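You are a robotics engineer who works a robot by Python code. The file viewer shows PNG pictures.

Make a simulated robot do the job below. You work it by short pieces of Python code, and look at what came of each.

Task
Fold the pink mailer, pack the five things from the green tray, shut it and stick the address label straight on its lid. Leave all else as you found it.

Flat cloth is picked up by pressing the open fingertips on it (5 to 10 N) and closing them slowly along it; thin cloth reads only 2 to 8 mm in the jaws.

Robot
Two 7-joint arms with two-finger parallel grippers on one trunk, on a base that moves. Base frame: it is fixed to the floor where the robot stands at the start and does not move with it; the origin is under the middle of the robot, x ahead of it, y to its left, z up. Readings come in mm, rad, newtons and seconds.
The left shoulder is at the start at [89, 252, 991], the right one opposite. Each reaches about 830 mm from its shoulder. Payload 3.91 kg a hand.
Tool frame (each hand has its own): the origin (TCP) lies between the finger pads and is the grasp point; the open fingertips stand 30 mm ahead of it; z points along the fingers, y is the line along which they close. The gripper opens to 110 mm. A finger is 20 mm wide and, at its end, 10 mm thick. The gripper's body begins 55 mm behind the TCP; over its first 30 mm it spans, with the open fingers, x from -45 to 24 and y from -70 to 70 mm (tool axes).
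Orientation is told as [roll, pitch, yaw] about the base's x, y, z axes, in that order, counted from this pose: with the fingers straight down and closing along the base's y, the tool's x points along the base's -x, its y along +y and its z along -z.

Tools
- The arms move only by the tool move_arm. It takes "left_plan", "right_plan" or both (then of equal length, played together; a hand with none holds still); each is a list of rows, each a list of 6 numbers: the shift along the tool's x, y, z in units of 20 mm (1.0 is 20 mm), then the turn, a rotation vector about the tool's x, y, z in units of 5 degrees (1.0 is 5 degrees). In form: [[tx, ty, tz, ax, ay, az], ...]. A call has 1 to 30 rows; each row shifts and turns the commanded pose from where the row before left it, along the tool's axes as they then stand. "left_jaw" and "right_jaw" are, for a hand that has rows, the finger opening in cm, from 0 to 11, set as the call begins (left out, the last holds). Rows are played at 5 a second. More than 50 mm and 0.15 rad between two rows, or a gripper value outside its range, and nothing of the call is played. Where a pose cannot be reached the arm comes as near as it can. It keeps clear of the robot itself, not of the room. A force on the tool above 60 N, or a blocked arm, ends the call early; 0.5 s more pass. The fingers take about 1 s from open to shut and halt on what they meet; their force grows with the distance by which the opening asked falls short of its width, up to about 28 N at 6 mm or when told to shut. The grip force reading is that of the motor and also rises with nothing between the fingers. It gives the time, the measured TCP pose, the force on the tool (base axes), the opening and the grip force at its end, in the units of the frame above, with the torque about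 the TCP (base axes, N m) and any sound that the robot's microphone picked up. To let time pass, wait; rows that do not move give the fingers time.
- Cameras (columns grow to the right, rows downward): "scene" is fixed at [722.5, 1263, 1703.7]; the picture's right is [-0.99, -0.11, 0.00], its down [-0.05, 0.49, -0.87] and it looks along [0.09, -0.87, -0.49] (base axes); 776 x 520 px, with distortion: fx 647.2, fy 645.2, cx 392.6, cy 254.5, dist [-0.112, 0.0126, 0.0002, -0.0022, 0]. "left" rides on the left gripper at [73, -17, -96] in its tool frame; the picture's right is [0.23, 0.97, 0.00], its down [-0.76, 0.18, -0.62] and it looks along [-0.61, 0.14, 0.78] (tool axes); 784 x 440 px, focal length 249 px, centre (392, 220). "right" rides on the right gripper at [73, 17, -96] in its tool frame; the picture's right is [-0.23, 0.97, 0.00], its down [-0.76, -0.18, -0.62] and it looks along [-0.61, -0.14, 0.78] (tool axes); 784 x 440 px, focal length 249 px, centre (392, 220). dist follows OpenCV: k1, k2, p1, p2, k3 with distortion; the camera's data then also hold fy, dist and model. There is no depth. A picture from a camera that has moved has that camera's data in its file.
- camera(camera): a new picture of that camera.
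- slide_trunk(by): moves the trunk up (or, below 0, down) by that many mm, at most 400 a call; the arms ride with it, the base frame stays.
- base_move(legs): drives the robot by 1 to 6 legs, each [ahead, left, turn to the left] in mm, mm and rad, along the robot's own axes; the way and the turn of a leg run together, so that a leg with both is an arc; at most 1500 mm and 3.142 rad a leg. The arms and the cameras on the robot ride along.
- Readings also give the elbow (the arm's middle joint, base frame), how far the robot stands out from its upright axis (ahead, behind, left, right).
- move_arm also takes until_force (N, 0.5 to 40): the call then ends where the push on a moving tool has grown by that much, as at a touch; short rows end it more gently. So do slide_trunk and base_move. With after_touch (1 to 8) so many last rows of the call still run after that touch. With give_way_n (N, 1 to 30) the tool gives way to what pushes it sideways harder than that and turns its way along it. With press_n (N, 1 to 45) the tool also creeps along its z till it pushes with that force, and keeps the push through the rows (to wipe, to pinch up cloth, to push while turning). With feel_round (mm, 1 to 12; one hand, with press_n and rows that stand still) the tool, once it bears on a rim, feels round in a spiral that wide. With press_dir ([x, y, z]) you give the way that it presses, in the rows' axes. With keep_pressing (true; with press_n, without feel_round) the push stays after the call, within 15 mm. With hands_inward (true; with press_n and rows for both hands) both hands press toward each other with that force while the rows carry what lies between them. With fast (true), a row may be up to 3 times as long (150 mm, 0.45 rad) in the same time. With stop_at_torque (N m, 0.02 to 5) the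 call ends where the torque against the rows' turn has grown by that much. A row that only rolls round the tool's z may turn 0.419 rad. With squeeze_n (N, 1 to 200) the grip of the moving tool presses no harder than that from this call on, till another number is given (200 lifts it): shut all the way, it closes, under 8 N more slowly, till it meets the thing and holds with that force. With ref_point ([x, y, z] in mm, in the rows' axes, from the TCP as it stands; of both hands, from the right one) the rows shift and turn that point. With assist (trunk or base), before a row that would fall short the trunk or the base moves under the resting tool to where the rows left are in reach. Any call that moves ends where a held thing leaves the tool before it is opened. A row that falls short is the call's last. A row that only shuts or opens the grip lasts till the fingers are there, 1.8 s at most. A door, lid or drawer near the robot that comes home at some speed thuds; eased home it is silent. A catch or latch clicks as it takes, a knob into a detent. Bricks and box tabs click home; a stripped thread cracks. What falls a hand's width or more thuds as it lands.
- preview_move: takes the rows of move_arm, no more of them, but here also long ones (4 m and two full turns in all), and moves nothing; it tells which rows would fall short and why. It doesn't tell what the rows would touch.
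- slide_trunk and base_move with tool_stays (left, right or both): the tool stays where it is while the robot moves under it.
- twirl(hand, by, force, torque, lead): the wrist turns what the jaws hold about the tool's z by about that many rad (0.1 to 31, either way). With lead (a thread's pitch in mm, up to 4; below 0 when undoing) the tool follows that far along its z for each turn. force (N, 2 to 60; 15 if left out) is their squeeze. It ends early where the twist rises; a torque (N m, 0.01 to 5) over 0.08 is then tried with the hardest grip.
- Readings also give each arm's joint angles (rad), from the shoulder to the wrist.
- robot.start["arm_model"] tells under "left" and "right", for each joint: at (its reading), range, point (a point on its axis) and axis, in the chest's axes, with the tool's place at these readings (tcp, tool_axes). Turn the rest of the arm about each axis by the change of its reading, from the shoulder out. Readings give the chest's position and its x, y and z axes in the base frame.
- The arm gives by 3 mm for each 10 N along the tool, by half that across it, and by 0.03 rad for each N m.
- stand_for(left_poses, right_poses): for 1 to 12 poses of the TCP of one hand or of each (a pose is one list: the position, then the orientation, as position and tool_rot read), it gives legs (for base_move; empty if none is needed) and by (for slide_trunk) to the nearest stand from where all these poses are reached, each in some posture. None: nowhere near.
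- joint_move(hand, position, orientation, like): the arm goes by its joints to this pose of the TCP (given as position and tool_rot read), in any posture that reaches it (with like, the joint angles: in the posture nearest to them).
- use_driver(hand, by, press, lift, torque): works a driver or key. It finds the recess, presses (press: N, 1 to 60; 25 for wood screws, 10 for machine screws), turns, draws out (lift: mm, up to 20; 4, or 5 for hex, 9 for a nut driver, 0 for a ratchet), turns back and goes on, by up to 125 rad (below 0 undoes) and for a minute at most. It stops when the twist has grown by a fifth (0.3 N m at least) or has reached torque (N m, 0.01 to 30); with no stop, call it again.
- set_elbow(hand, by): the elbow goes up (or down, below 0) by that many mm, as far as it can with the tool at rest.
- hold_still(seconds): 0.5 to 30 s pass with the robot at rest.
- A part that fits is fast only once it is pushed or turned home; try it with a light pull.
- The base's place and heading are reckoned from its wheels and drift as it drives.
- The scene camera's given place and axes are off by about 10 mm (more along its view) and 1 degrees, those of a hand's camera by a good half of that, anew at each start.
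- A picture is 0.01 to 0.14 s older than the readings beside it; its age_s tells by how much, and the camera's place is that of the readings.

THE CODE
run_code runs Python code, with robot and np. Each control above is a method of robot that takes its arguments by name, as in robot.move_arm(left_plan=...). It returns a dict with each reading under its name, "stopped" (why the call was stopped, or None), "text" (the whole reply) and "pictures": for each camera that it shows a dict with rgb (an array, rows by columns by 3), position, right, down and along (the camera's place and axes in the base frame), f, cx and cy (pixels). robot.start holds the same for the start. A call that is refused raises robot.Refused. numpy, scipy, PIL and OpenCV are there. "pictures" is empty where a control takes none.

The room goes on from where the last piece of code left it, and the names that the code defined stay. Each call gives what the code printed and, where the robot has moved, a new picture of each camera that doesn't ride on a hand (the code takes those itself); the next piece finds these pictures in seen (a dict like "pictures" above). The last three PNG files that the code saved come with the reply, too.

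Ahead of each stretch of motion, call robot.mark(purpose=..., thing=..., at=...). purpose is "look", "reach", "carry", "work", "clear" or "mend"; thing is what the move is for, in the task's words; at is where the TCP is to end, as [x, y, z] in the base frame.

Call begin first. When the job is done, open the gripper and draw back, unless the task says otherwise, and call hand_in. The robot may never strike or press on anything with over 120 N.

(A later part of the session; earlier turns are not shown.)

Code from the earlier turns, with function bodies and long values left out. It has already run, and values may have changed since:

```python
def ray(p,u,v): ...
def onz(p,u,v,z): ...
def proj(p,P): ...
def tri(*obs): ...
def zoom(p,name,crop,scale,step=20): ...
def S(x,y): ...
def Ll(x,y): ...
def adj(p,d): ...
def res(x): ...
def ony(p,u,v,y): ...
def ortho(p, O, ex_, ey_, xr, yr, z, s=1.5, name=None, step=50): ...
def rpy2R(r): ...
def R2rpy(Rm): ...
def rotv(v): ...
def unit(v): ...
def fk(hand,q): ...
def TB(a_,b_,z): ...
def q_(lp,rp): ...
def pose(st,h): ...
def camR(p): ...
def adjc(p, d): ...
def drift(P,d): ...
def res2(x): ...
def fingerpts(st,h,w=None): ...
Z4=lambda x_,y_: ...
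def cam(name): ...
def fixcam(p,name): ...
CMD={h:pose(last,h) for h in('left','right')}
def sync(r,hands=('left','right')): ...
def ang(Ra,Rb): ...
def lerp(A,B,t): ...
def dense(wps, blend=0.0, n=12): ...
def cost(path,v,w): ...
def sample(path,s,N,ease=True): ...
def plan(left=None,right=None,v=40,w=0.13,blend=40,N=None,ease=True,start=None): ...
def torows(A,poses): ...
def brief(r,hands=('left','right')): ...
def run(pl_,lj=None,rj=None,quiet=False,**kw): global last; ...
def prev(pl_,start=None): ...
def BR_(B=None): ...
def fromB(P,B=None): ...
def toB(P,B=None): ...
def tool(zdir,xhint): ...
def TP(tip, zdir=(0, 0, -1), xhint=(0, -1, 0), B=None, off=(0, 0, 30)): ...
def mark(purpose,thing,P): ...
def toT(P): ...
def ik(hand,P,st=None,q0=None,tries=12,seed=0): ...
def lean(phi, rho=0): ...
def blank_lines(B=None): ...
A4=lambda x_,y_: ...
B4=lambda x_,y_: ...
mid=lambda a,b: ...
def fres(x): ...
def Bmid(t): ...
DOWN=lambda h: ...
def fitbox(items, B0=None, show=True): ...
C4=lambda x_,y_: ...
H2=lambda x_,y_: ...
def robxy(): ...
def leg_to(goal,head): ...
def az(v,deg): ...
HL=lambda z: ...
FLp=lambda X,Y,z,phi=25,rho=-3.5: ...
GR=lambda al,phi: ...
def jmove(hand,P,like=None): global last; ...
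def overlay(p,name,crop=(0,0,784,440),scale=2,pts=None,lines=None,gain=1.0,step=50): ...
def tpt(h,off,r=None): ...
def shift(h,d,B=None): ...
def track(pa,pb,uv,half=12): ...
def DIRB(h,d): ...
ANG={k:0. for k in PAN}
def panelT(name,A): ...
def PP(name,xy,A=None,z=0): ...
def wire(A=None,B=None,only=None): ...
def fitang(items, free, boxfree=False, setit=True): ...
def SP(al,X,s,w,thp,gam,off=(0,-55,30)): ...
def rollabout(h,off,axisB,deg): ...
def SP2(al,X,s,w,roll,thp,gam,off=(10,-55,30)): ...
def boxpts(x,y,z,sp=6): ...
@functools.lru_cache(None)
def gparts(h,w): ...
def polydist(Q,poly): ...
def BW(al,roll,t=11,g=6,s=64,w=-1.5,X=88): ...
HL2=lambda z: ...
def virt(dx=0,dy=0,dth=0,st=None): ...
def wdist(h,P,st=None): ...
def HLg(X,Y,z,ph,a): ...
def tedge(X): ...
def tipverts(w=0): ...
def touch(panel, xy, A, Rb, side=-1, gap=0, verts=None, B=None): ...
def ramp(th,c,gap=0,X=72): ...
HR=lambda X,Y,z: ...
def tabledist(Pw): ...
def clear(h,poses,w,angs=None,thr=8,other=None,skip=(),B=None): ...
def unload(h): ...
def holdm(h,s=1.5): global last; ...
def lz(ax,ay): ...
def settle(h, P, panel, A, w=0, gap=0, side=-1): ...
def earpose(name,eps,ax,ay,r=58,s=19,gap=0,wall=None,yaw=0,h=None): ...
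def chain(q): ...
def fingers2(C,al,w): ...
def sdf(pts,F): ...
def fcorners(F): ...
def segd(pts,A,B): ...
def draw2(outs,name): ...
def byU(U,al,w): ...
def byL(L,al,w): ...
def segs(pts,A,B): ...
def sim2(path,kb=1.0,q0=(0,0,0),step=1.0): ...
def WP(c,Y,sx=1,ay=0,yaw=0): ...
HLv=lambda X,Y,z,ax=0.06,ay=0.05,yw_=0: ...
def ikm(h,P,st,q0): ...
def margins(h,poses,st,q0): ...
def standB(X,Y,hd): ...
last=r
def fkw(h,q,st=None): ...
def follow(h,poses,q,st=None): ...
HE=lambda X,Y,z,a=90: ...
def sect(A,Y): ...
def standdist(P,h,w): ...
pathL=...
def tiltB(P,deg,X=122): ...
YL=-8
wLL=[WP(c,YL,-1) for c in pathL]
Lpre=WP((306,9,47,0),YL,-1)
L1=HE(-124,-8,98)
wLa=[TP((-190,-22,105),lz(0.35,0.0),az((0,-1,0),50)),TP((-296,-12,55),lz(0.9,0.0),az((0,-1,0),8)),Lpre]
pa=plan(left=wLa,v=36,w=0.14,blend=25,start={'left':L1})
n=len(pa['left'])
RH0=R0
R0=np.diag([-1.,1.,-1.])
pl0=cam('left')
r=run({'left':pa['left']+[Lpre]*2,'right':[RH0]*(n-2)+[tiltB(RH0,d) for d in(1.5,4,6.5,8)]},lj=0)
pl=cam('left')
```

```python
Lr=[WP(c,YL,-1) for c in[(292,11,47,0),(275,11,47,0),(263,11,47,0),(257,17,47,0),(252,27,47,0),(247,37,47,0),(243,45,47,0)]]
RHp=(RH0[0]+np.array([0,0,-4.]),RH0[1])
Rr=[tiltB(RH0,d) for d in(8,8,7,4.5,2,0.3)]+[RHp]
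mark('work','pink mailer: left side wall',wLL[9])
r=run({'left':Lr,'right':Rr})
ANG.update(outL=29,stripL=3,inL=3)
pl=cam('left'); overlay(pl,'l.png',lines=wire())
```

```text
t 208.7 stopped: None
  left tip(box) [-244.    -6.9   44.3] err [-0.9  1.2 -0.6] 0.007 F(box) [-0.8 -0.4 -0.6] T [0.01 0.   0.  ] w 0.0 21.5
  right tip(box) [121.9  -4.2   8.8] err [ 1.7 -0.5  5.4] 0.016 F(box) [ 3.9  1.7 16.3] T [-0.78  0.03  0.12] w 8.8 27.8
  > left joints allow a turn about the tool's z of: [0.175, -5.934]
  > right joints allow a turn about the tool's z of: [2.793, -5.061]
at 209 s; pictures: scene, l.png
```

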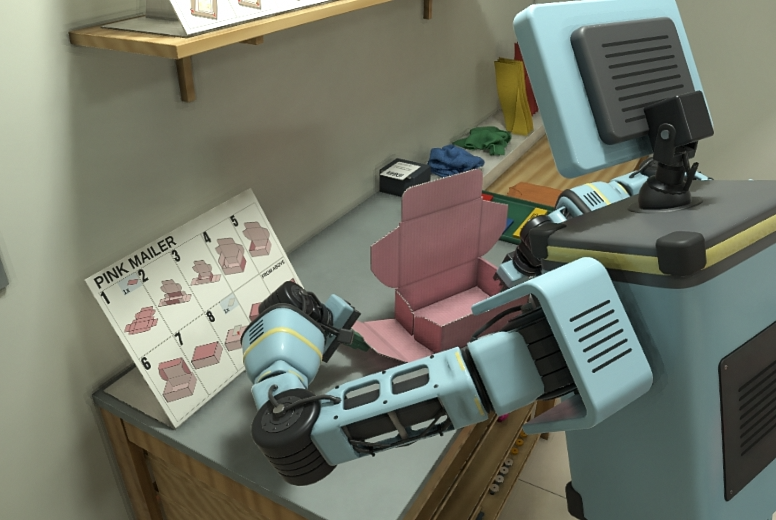

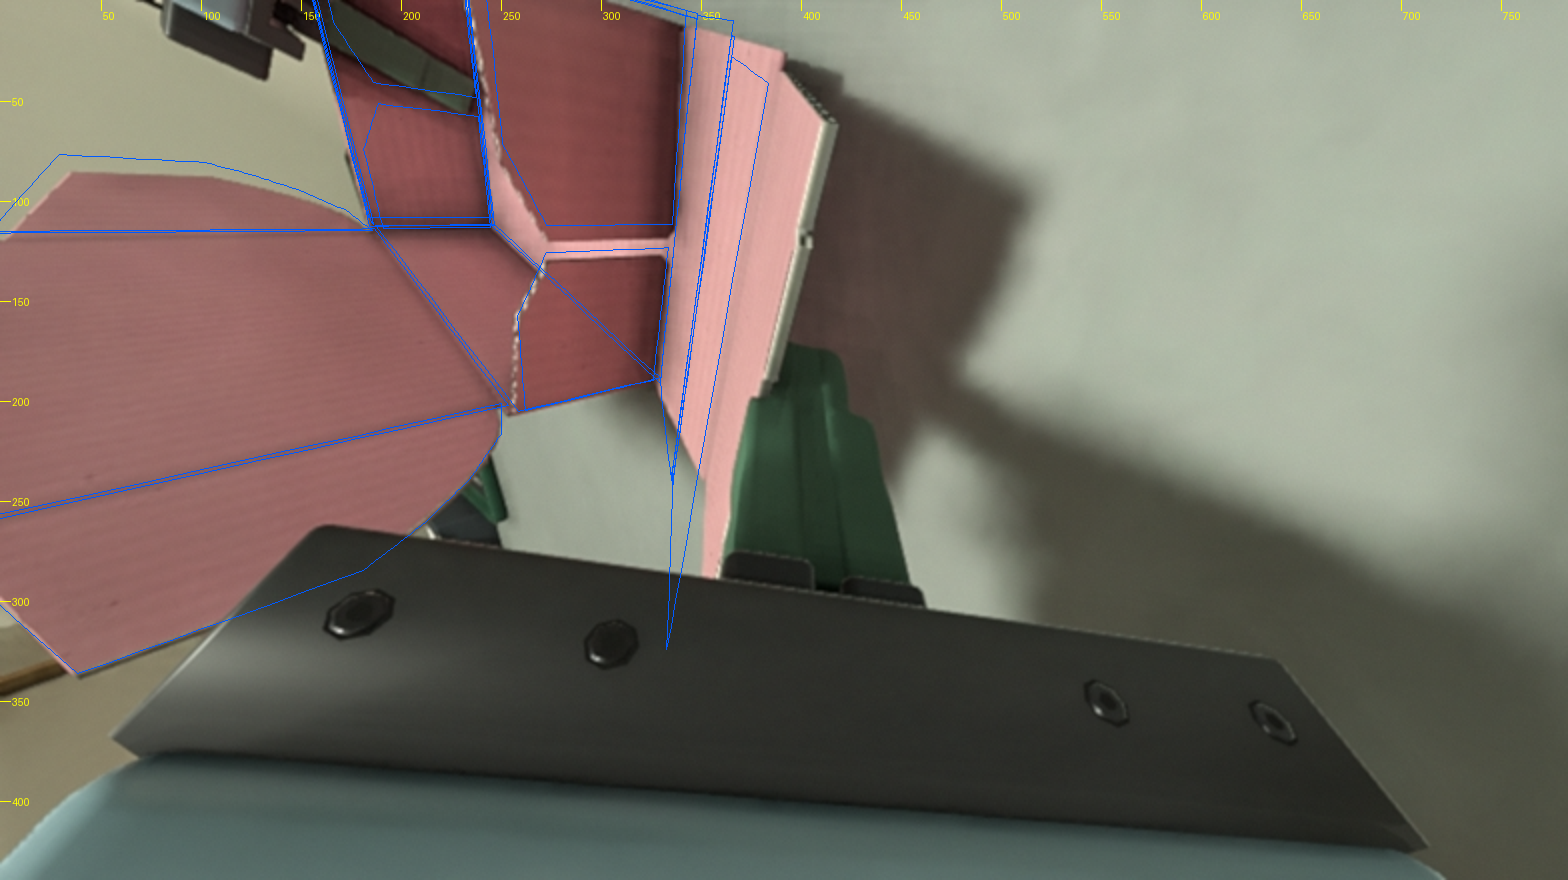

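```python
fitang([(pl,'outL',(-199,-80,-1.5),H2(785,52)),(pl,'inL',(-282,-76,-1.5),H2(835,122)),(pl,'inL',(-205.5,-76.5,-1.5),H2(788,76))],['outL','stripL','inL'],setit=False)
Lr=[WP(c,YL,-1) for c in[(243,48,47,85),(241,52,47,85),(236,57,48,85),(228,64,48,85),(218,71,49,85),byU((178,108),50,85)]]
r=run({'left':Lr},lj=85)
ANG.update(outL=58,stripL=8,inL=6)
pl=cam('left'); overlay(pl,'l.png',lines=wire())
```

```text
{'outL': 19.7, 'stripL': 9.4, 'inL': 9.7} res [  0.3  -7.3   0.3 -23.9   0.3 -10.2]
t 210.3 stopped: None
  left tip(box) [-205.3   -7.6   74. ] err [ 0.1  0.8 -1.4] 0.013 F(box) [-0.9 -0.4  0.3] T [-0.02 -0.05 -0.03] w 85.2 0.0
  right tip(box) [121.7  -4.2   8.8] err [ 1.5 -0.4  5.4] 0.017 F(box) [ 6.9 -0.8 17.2] T [-0.39  0.06  0.25] w 8.8 28.1
  > left joints allow a turn about the tool's z of: [0.349, -5.934]
at 210 s; pictures: scene, l.png
```

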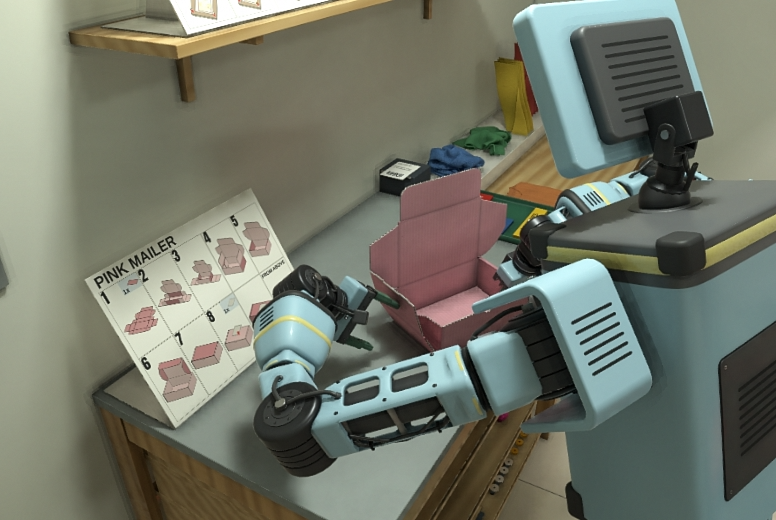

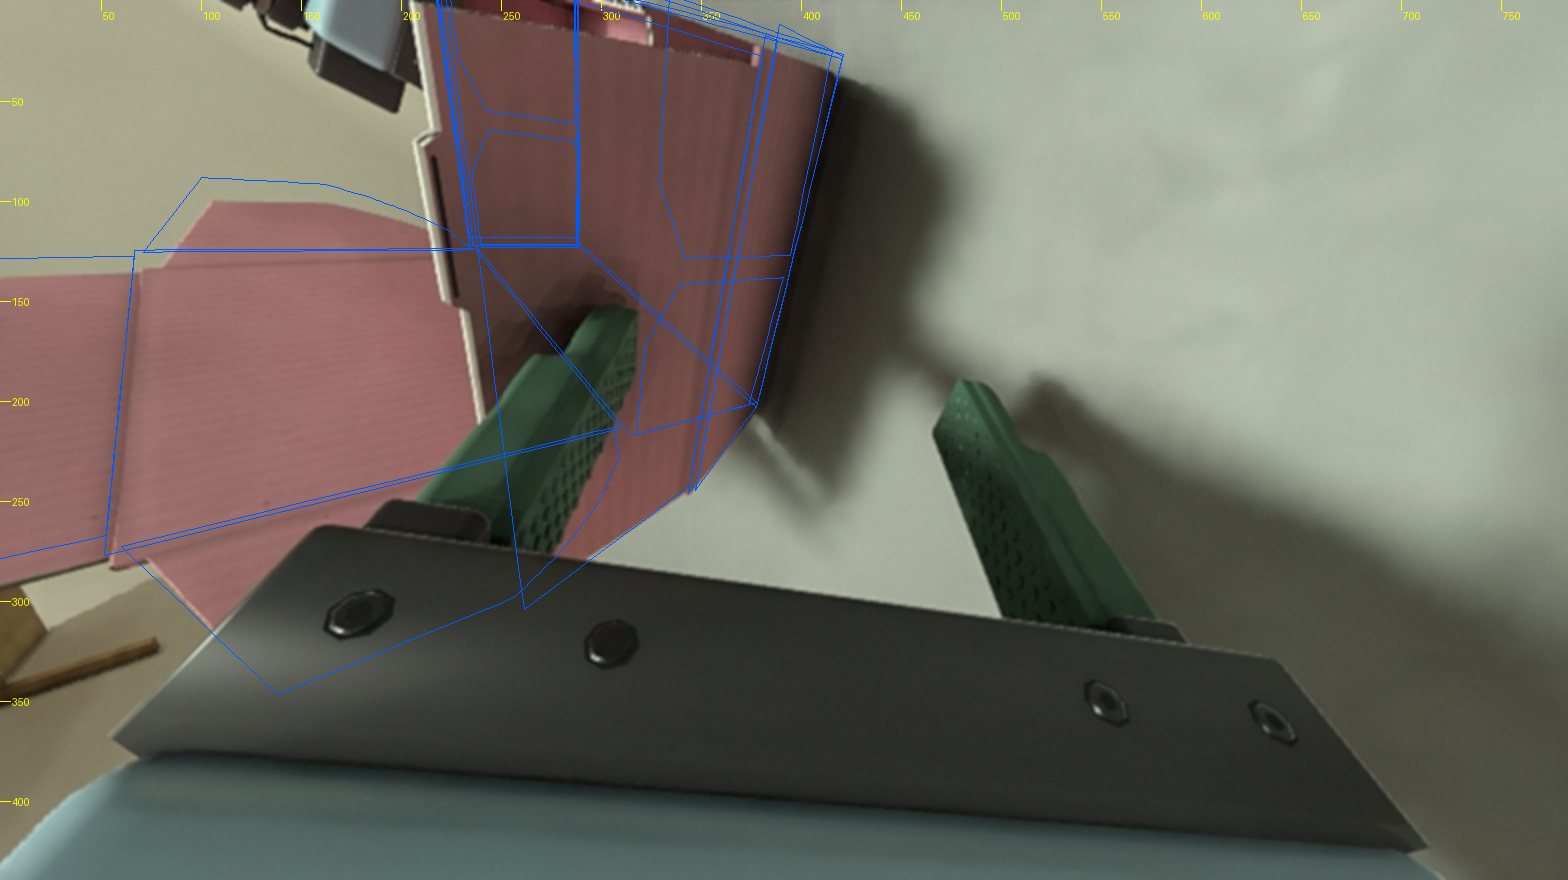

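```python
pr=cam('right')
fitang([(pl,'base',(-120.5,-80,-3),H2(838,75)),(pl,'base',(-120.5,80,-3),H2(752,412)),(pl,'lid',(-111,313),H2(110,568)),(pl,'lid',(111,313),H2(142,268)),(pl,'outL',(-199,-80,-1.5),H2(757,47)),(pl,'outL',(-199,80,-3),H2(690,490)),(pl,'inL',(-282,-58,-1.5),H2(435,133)),(pl,'inL',(-282,-26.5,-1.5),H2(466,311)),(pr,'outR',(201,-80,-3),(317.5,271))],['outL','stripL','lid'],boxfree=True)
overlay(pl,'l.png',lines=wire()); overlay(pr,'r.png',lines=wire())
```

```text
{'outL': 61.5, 'stripL': 5.3, 'lid': -0.8} res [ 1.4  0.1  2.4  0.3  0.3  1.9 -2.1 -1.4  0.1  0.4 -1.1  2.3  0.5 -2.5 -0.6  1.2 -0.7  9.9]
box moved [2.2 5.7] 0.01
at 210 s; pictures: l.png, r.png
```

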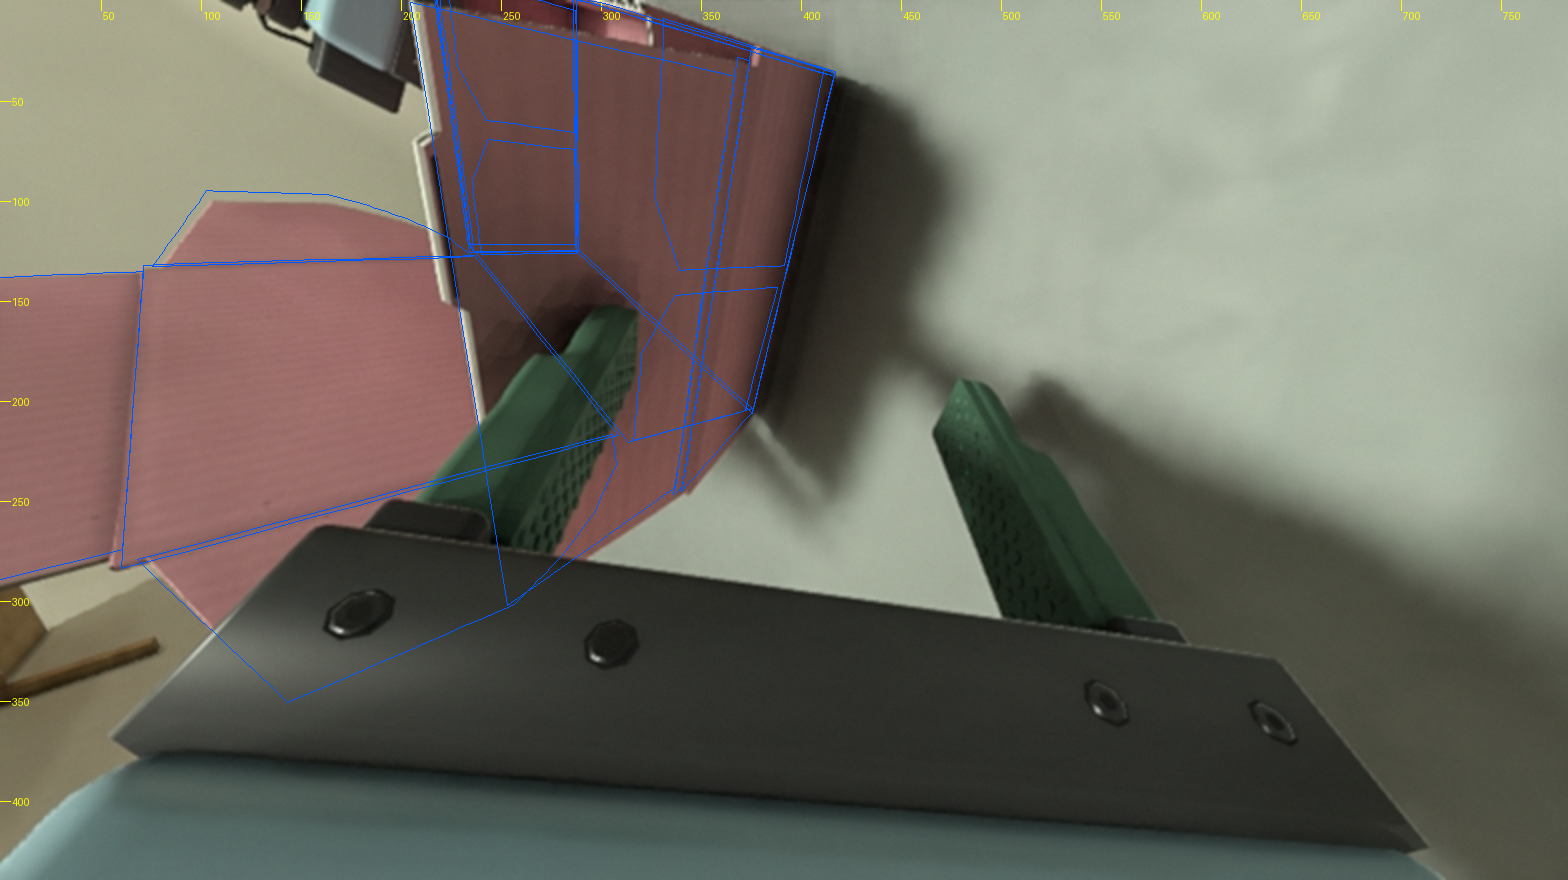

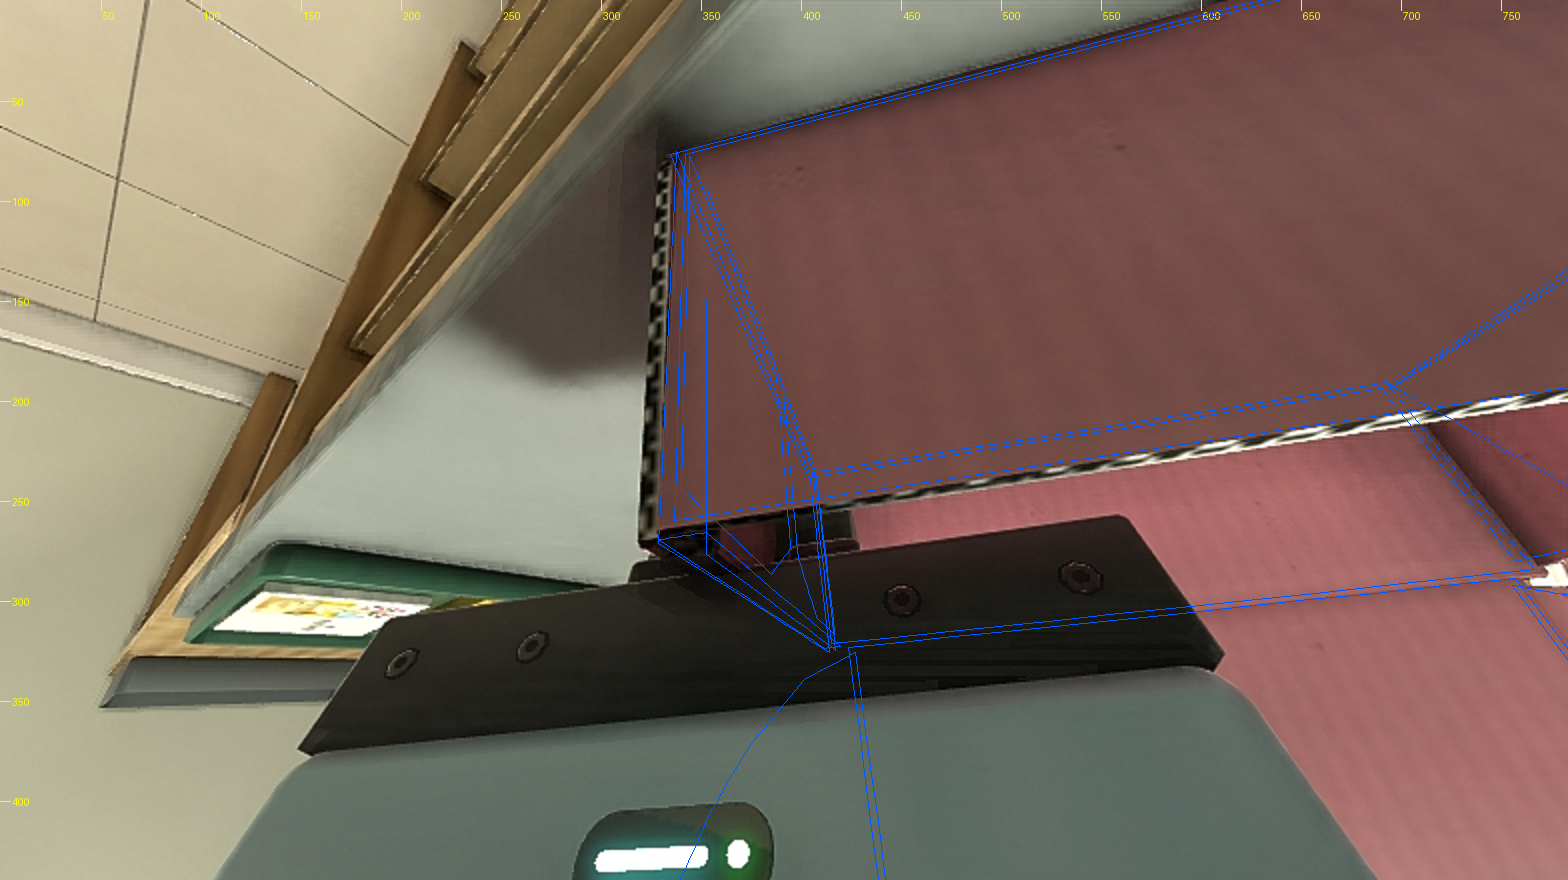

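```python
YL=-12
w2=[WP(c,YL,-1) for c in[byU((155,124),51,85),byU((133,133),52,85),byU((108,136),53,85),byU((89,128),53,85),byU((76,112),49,85),byU((71,93),43,85)]]
p2=plan(left=w2,v=12,w=0.07,blend=10); prev(p2)
mark('work','pink mailer: left side wall',w2[-1])
r=run(p2)
ANG.update(outL=90,stripL=60,inL=16,efL=91,ebL=91)
pl=cam('left'); overlay(pl,'l.png',lines=wire())
```

```text
13 rows: every row is in reach
t 213.4 stopped: None
  left tip(box) [-103.   -11.4   62.3] err [-0.9  0.7 -1.7] 0.005 F(box) [-0.2 -0.7  2.4] T [ 0.01 -0.13 -0.03] w 85.4 0.7
  right tip(box) [119.2 -10.    8.7] err [ 1.2 -0.5  5.4] 0.018 F(box) [ 5.  -0.5 17. ] T [-1.09 -0.07  0.25] w 8.8 28.3
  > left joints allow a turn about the tool's z of: [0.524, -5.411]
at 213 s; pictures: scene, l.png
```

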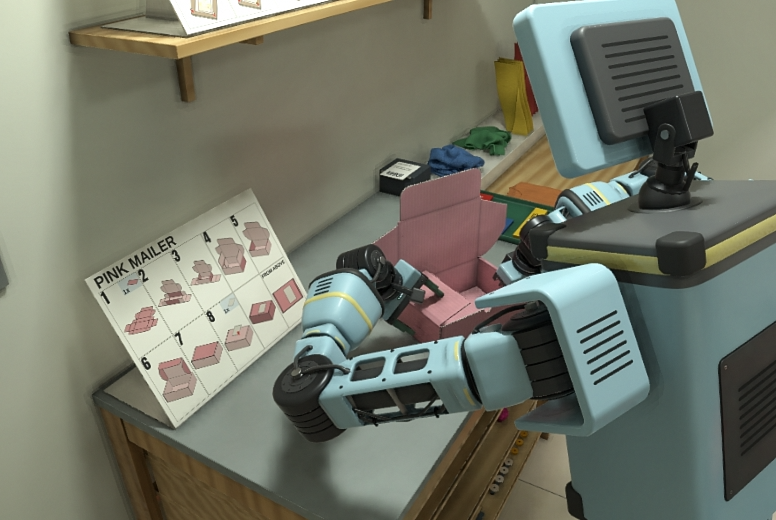

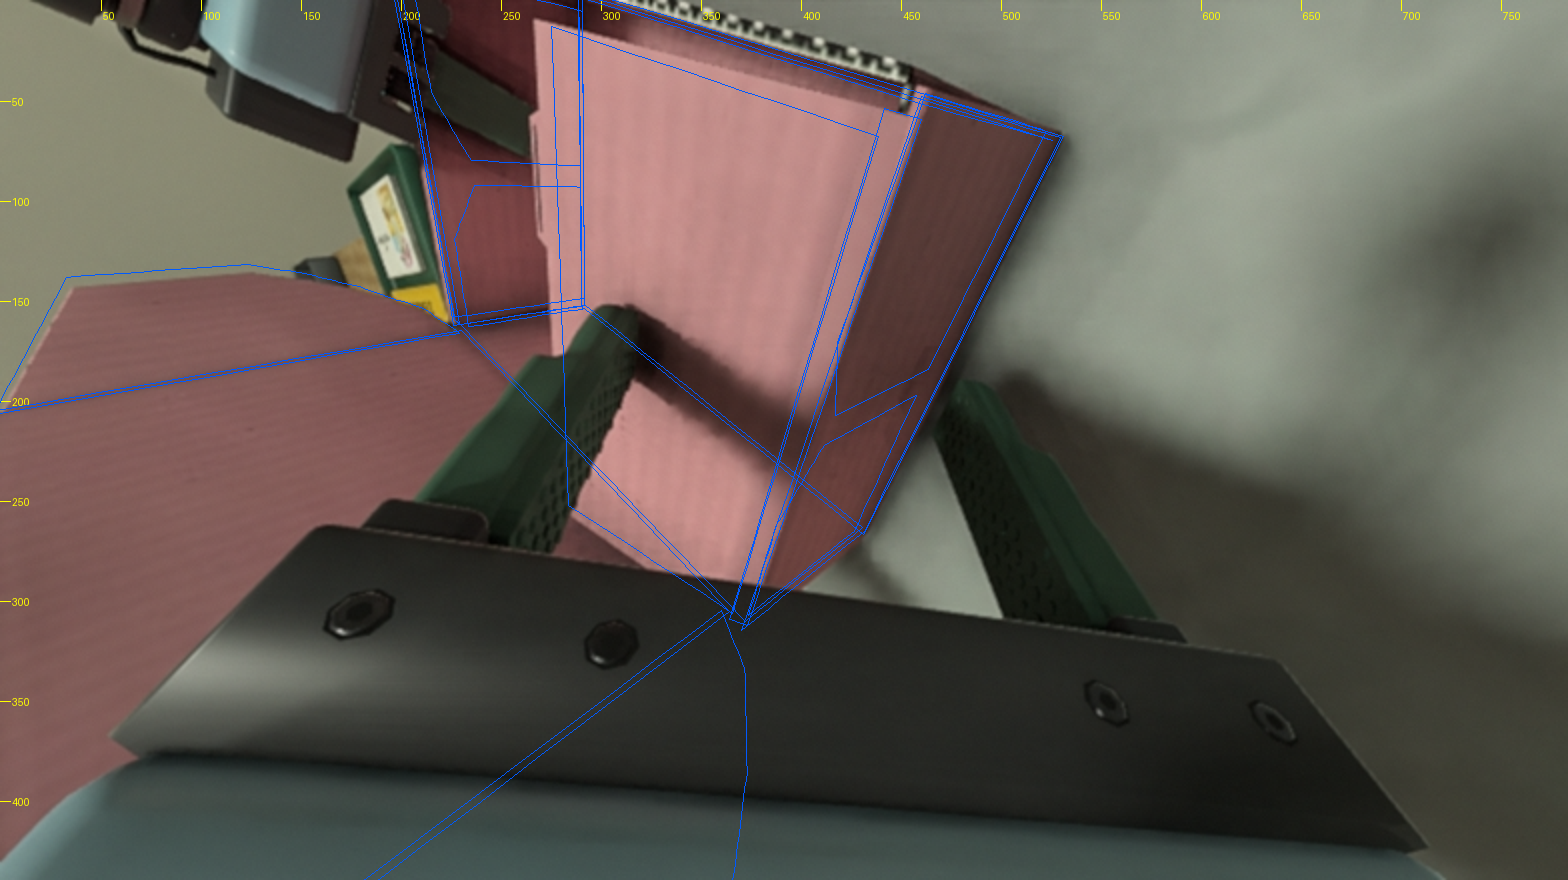

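```python
steps=[(72,WP(byU((72,72),30,72),YL,-1)),(56,WP(byU((78,50),13,56),YL+2,-1,ay=6)),(40,WP(byU((91,34),0,40),YL+6,-1,ay=15)),(24,WP((117.3,22,0,24),YL+9,-1,ay=24))]
clear('left',[s[1] for s in steps],[s[0] for s in steps],thr=12,skip=('outL','stripL','inL','efL','ebL')); prev({'left':[s[1] for s in steps]})
mark('work','pink mailer: left side wall, tabs into their slots',steps[-1][1])
for i,(w_,P) in enumerate(steps):
    r=run(plan(left=[P],v=8,w=0.08,ease=False),lj=w_,quiet=True); F=BR_().T@np.array(r['left_contact_force']); print(w_,F.round(1),r['left_width'],r['stopped'])
    if i==1: pl0=cam('left')
    if np.linalg.norm(F)>9 or r['stopped']: break
brief(r)
ANG.update(outL=88,stripL=85,inL=83)
overlay(pl0,'l0.png',(200,0,600,300),3)
pl=cam('left'); overlay(pl,'l.png',(200,0,600,300),3.5,lines=wire())
```

```text
left clear | n 4
4 rows: every row is in reach
72 [-0.2  1.   1.7] 73.0 None
56 [1.2 0.2 2.3] 56.0 None
40 [1.5 0.7 1.5] 40.2 None
24 [11.7 -2.8 13.7] 26.4 None
t 217.4 stopped: None
  left tip(box) [-112.9   -4.    29.4] err [ 3.7 -1.1  7.4] 0.024 F(box) [11.7 -2.8 13.7] T [-0.03 -0.58 -0.08] w 26.4 6.5
  right tip(box) [117.4  -9.2   9. ] err [-0.5  0.4  5.7] 0.022 F(box) [-1.1  2.2 14.1] T [-0.8   0.08  0.03] w 8.8 27.8
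  > left joints allow a turn about the tool's z of: [1.745, -5.236]
at 217 s; pictures: scene, l0.png, l.png
```

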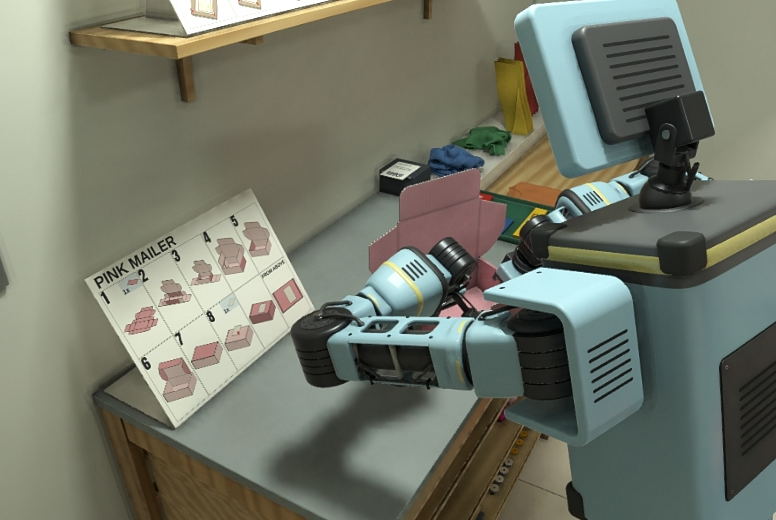

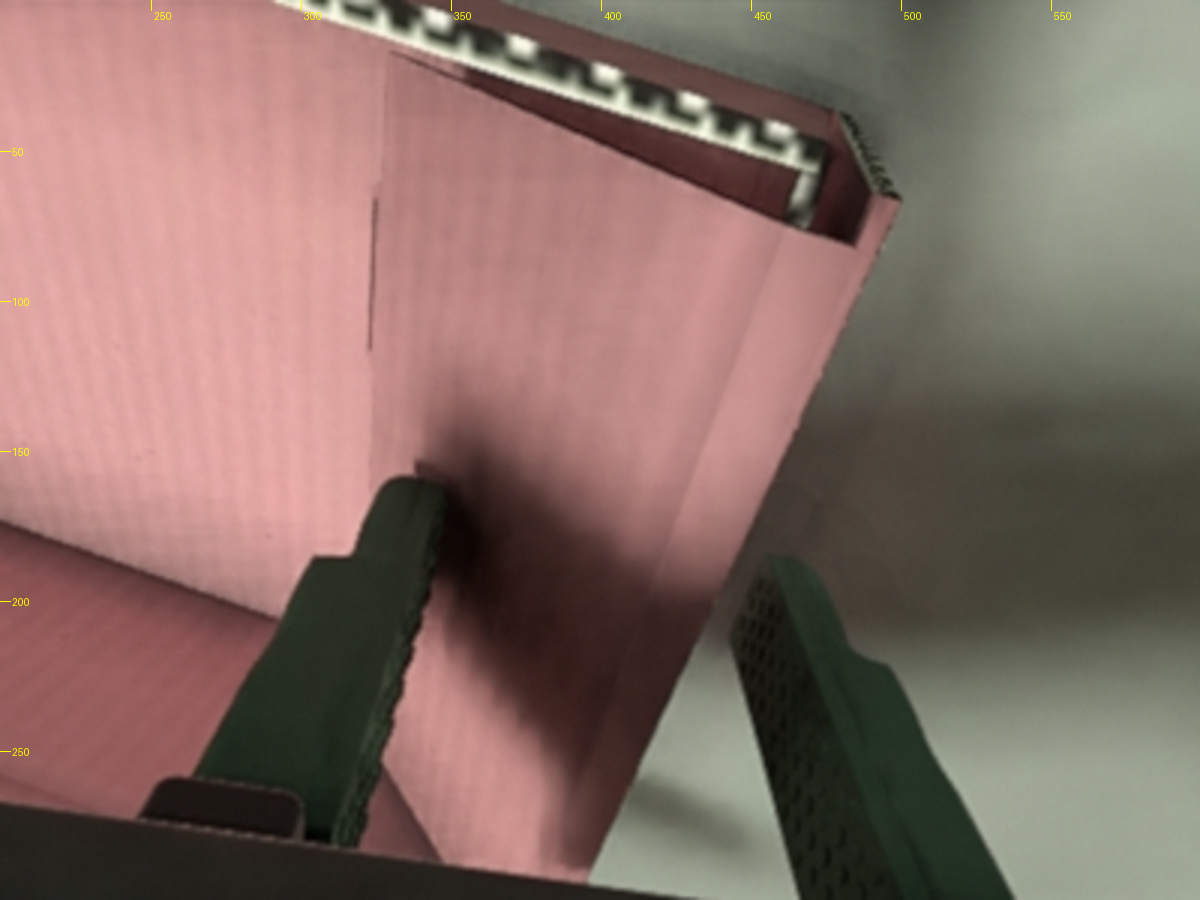

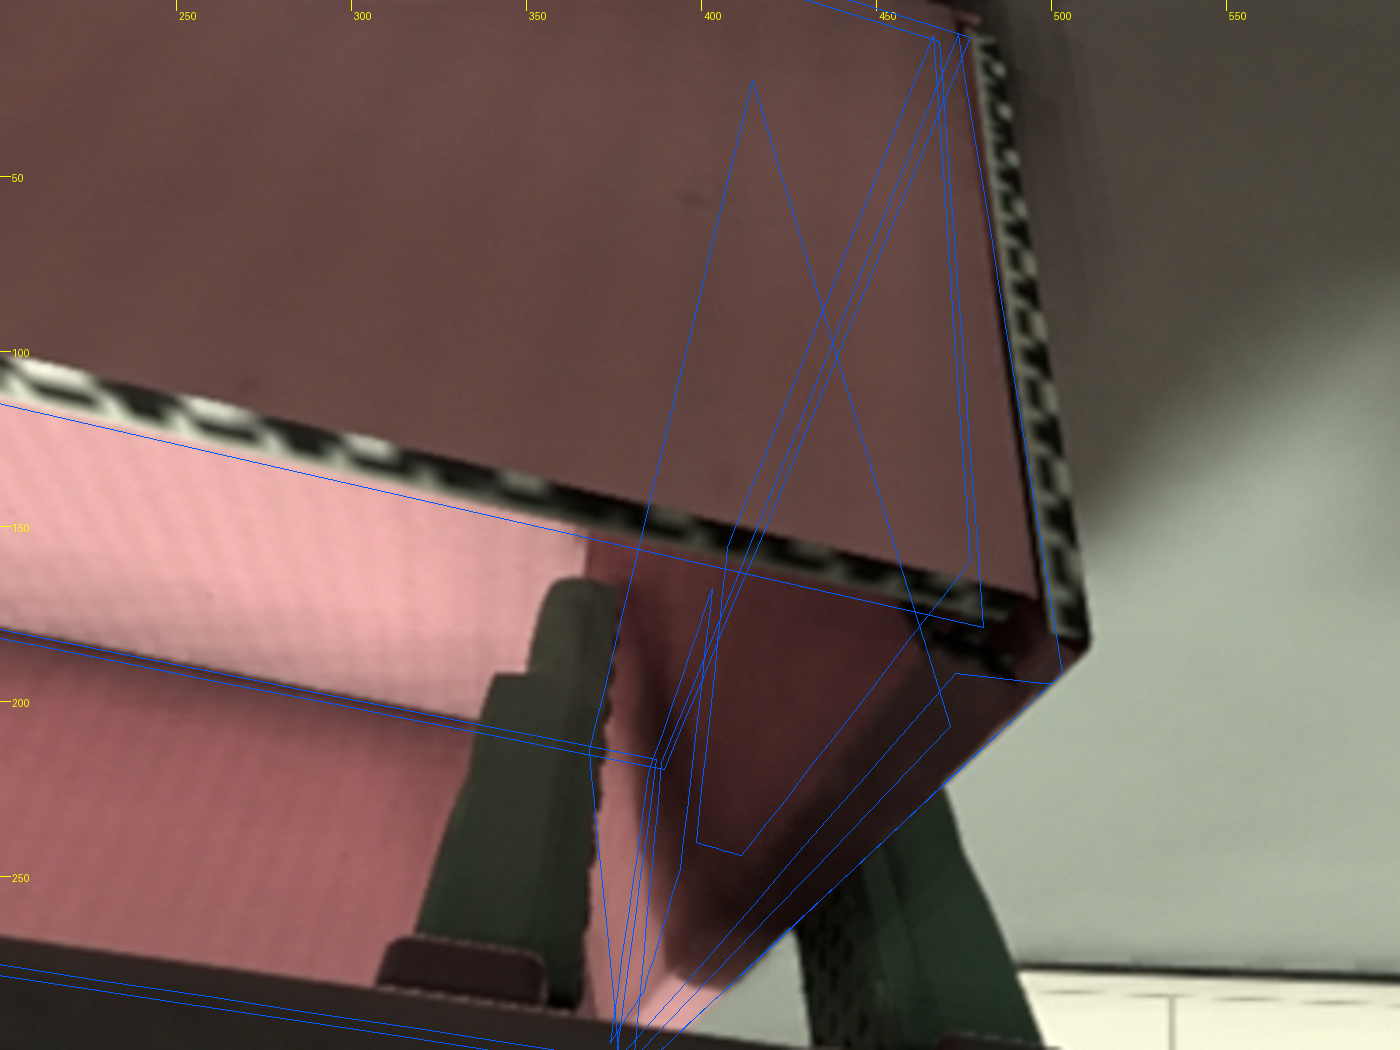

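```python
r=run({'left':[shift('left',(0,0,6)),shift('left',(0,0,12))]})
pl=cam('left'); overlay(pl,'l.png',(200,0,600,300),3.5,lines=wire())
```

```text
t 218.1 stopped: None
  left tip(box) [-115.    -5.9   32.1] err [ 1.7 -2.7 -1.8] 0.023 F(box) [10.7 -2.3 -3. ] T [-0.05 -0.32 -0.05] w 26.5 5.1
  right tip(box) [114.2 -10.4   8.1] err [-3.3 -0.9  4.8] 0.023 F(box) [-8.6  0.6 13.2] T [-0.7   0.28 -0.03] w 8.8 28.3
  > left joints allow a turn about the tool's z of: [1.745, -5.411]
at 218 s; pictures: scene, l.png
```

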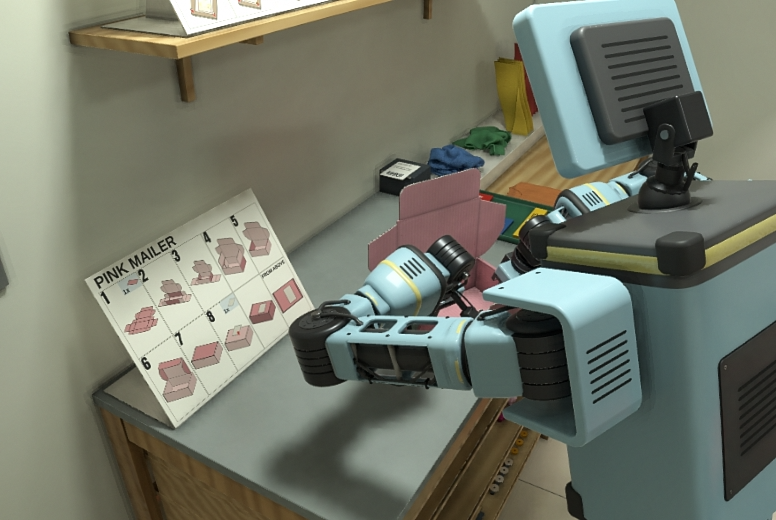

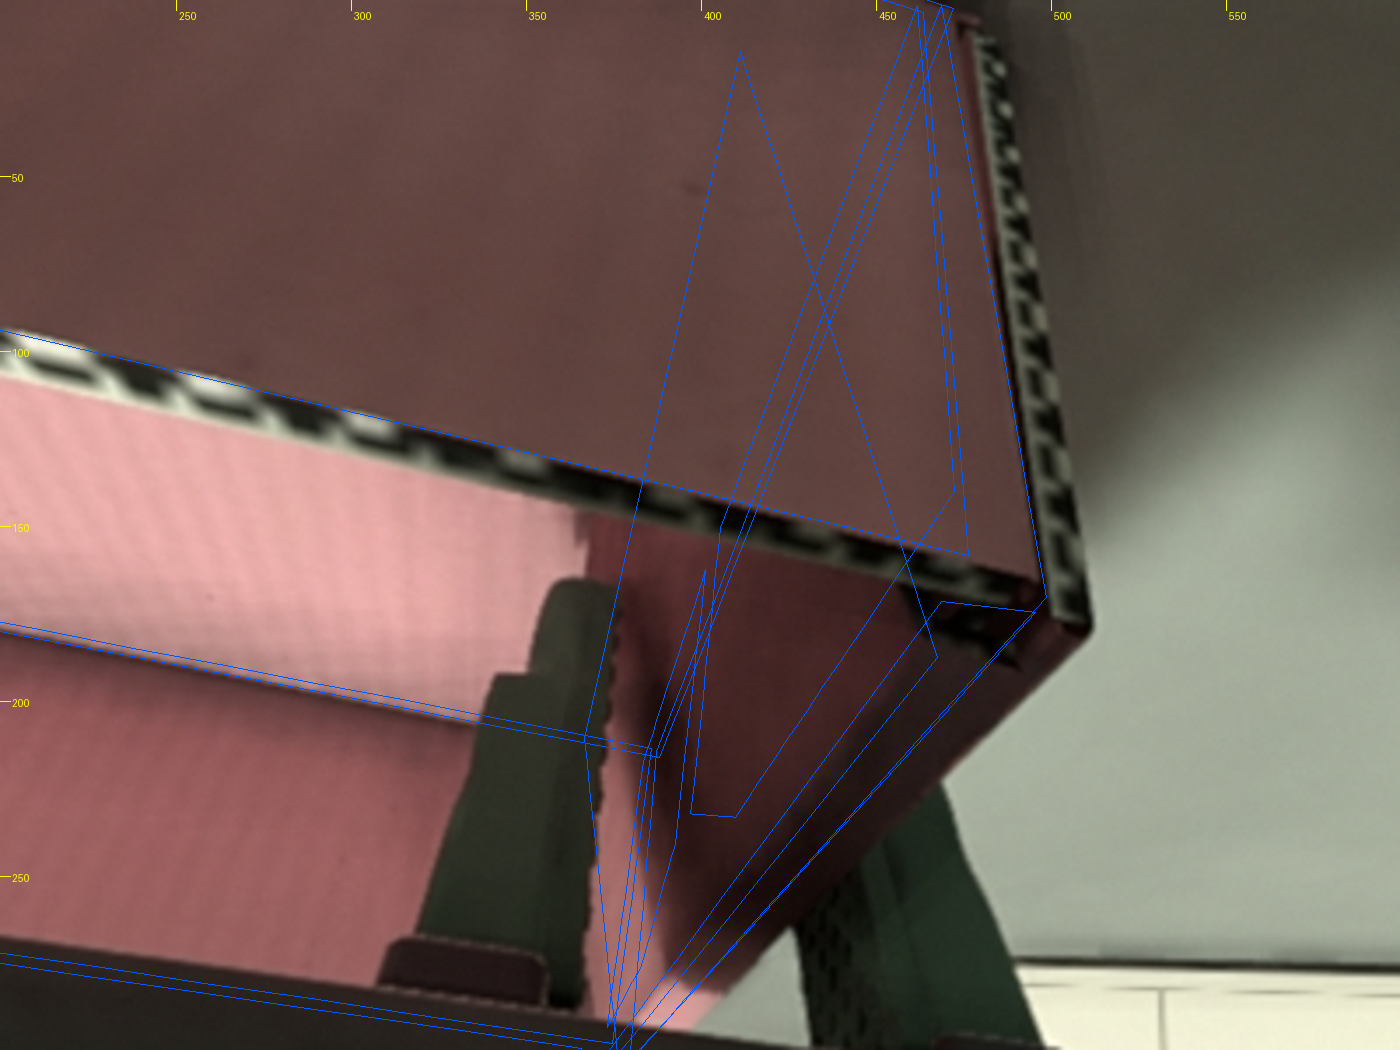

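```python
P=shift('left',(0,0,1.5))
r=run({'left':[P]*3},lj=0,squeeze_n=200)
ANG.update(outL=90,stripL=75,inL=105)
pl=cam('left'); overlay(pl,'l.png',(200,0,600,300),3.5,gain=1.5)
```

```text
t 219.3 stopped: None
  left tip(box) [-120.6   -3.1   33.3] err [-3.2  0.2 -2.1] 0.01 F(box) [-1.7 -0.4 -0.8] T [-0.03  0.03 -0.05] w 9.0 28.3
  right tip(box) [115.  -10.6   8.1] err [-2.8 -1.1  4.8] 0.022 F(box) [-3.9 -0.5 13.3] T [-0.71  0.2  -0.15] w 8.8 27.8
  > left_mean force: [-0.8, -0.87, -0.15]
  > right_mean force: [4.24, 3.21, 14.25]
  > left joints allow a turn about the tool's z of: [1.745, -5.411]
at 219 s; pictures: scene, l.png
```

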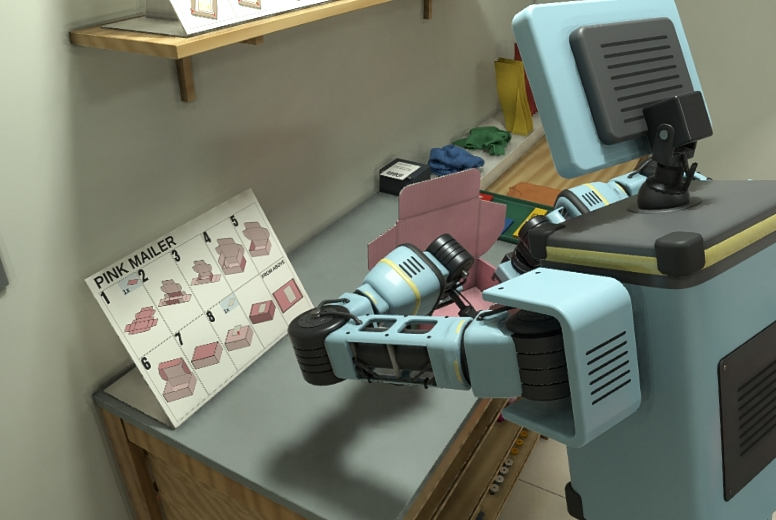

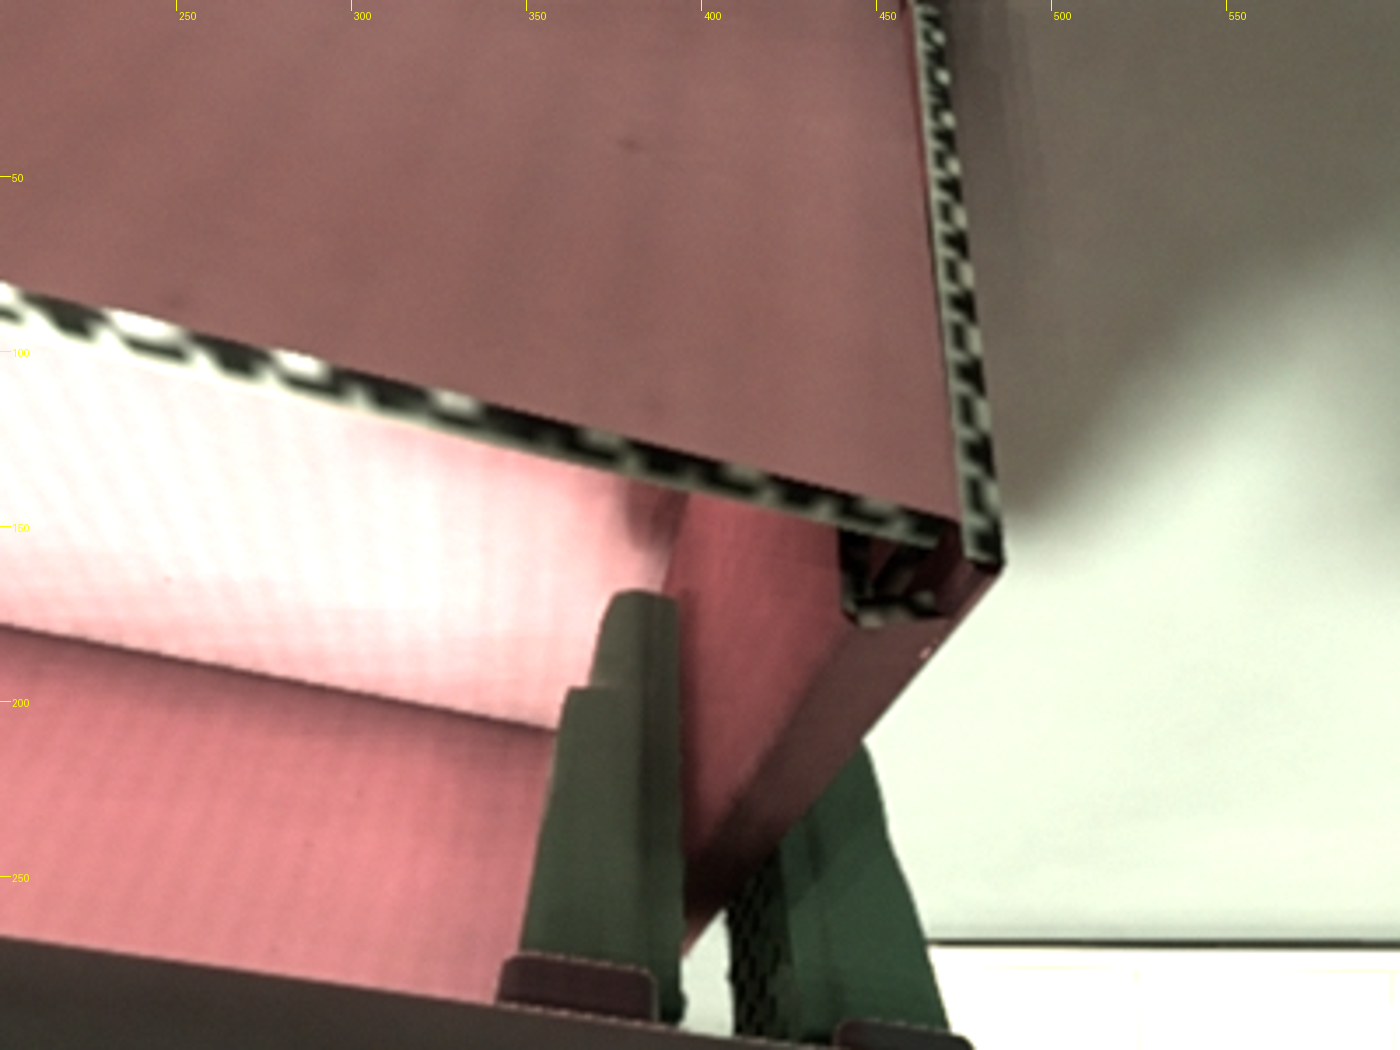

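```python
mark('work','pink mailer: press the left wall\'s top down',shift('left',(-2,0,-27)))
r=run({'left':[shift('left',(-2,0,-d)) for d in(5,10,15,20,25,29,33,36,39)]},lj=0,squeeze_n=8,until_force=33)
print('edge',tpt('left',(24,0,-55)),r['right_finger_force'])
pl=cam('left'); overlay(pl,'l.png',(350,150,550,320),6,gain=1.5)
```

```text
t 221.4 stopped: None
  left tip(box) [-119.4   -4.5    8.9] err [-0.3 -1.1 12.6] 0.017 F(box) [-0.4 -2.1 29.1] T [-0.83  0.1   0.13] w 9.7 8.7
  right tip(box) [114.9  -9.3   7.7] err [-2.9  0.2  4.4] 0.021 F(box) [-4.7  4.  14.1] T [-0.91  0.04 -0.19] w 8.8 28.3
  > left joints allow a turn about the tool's z of: [1.745, -5.236]
  > heard: click, click
edge [-120.1155  -60.0023   77.637 ] 28.3
at 221 s; pictures: scene, l.png
```

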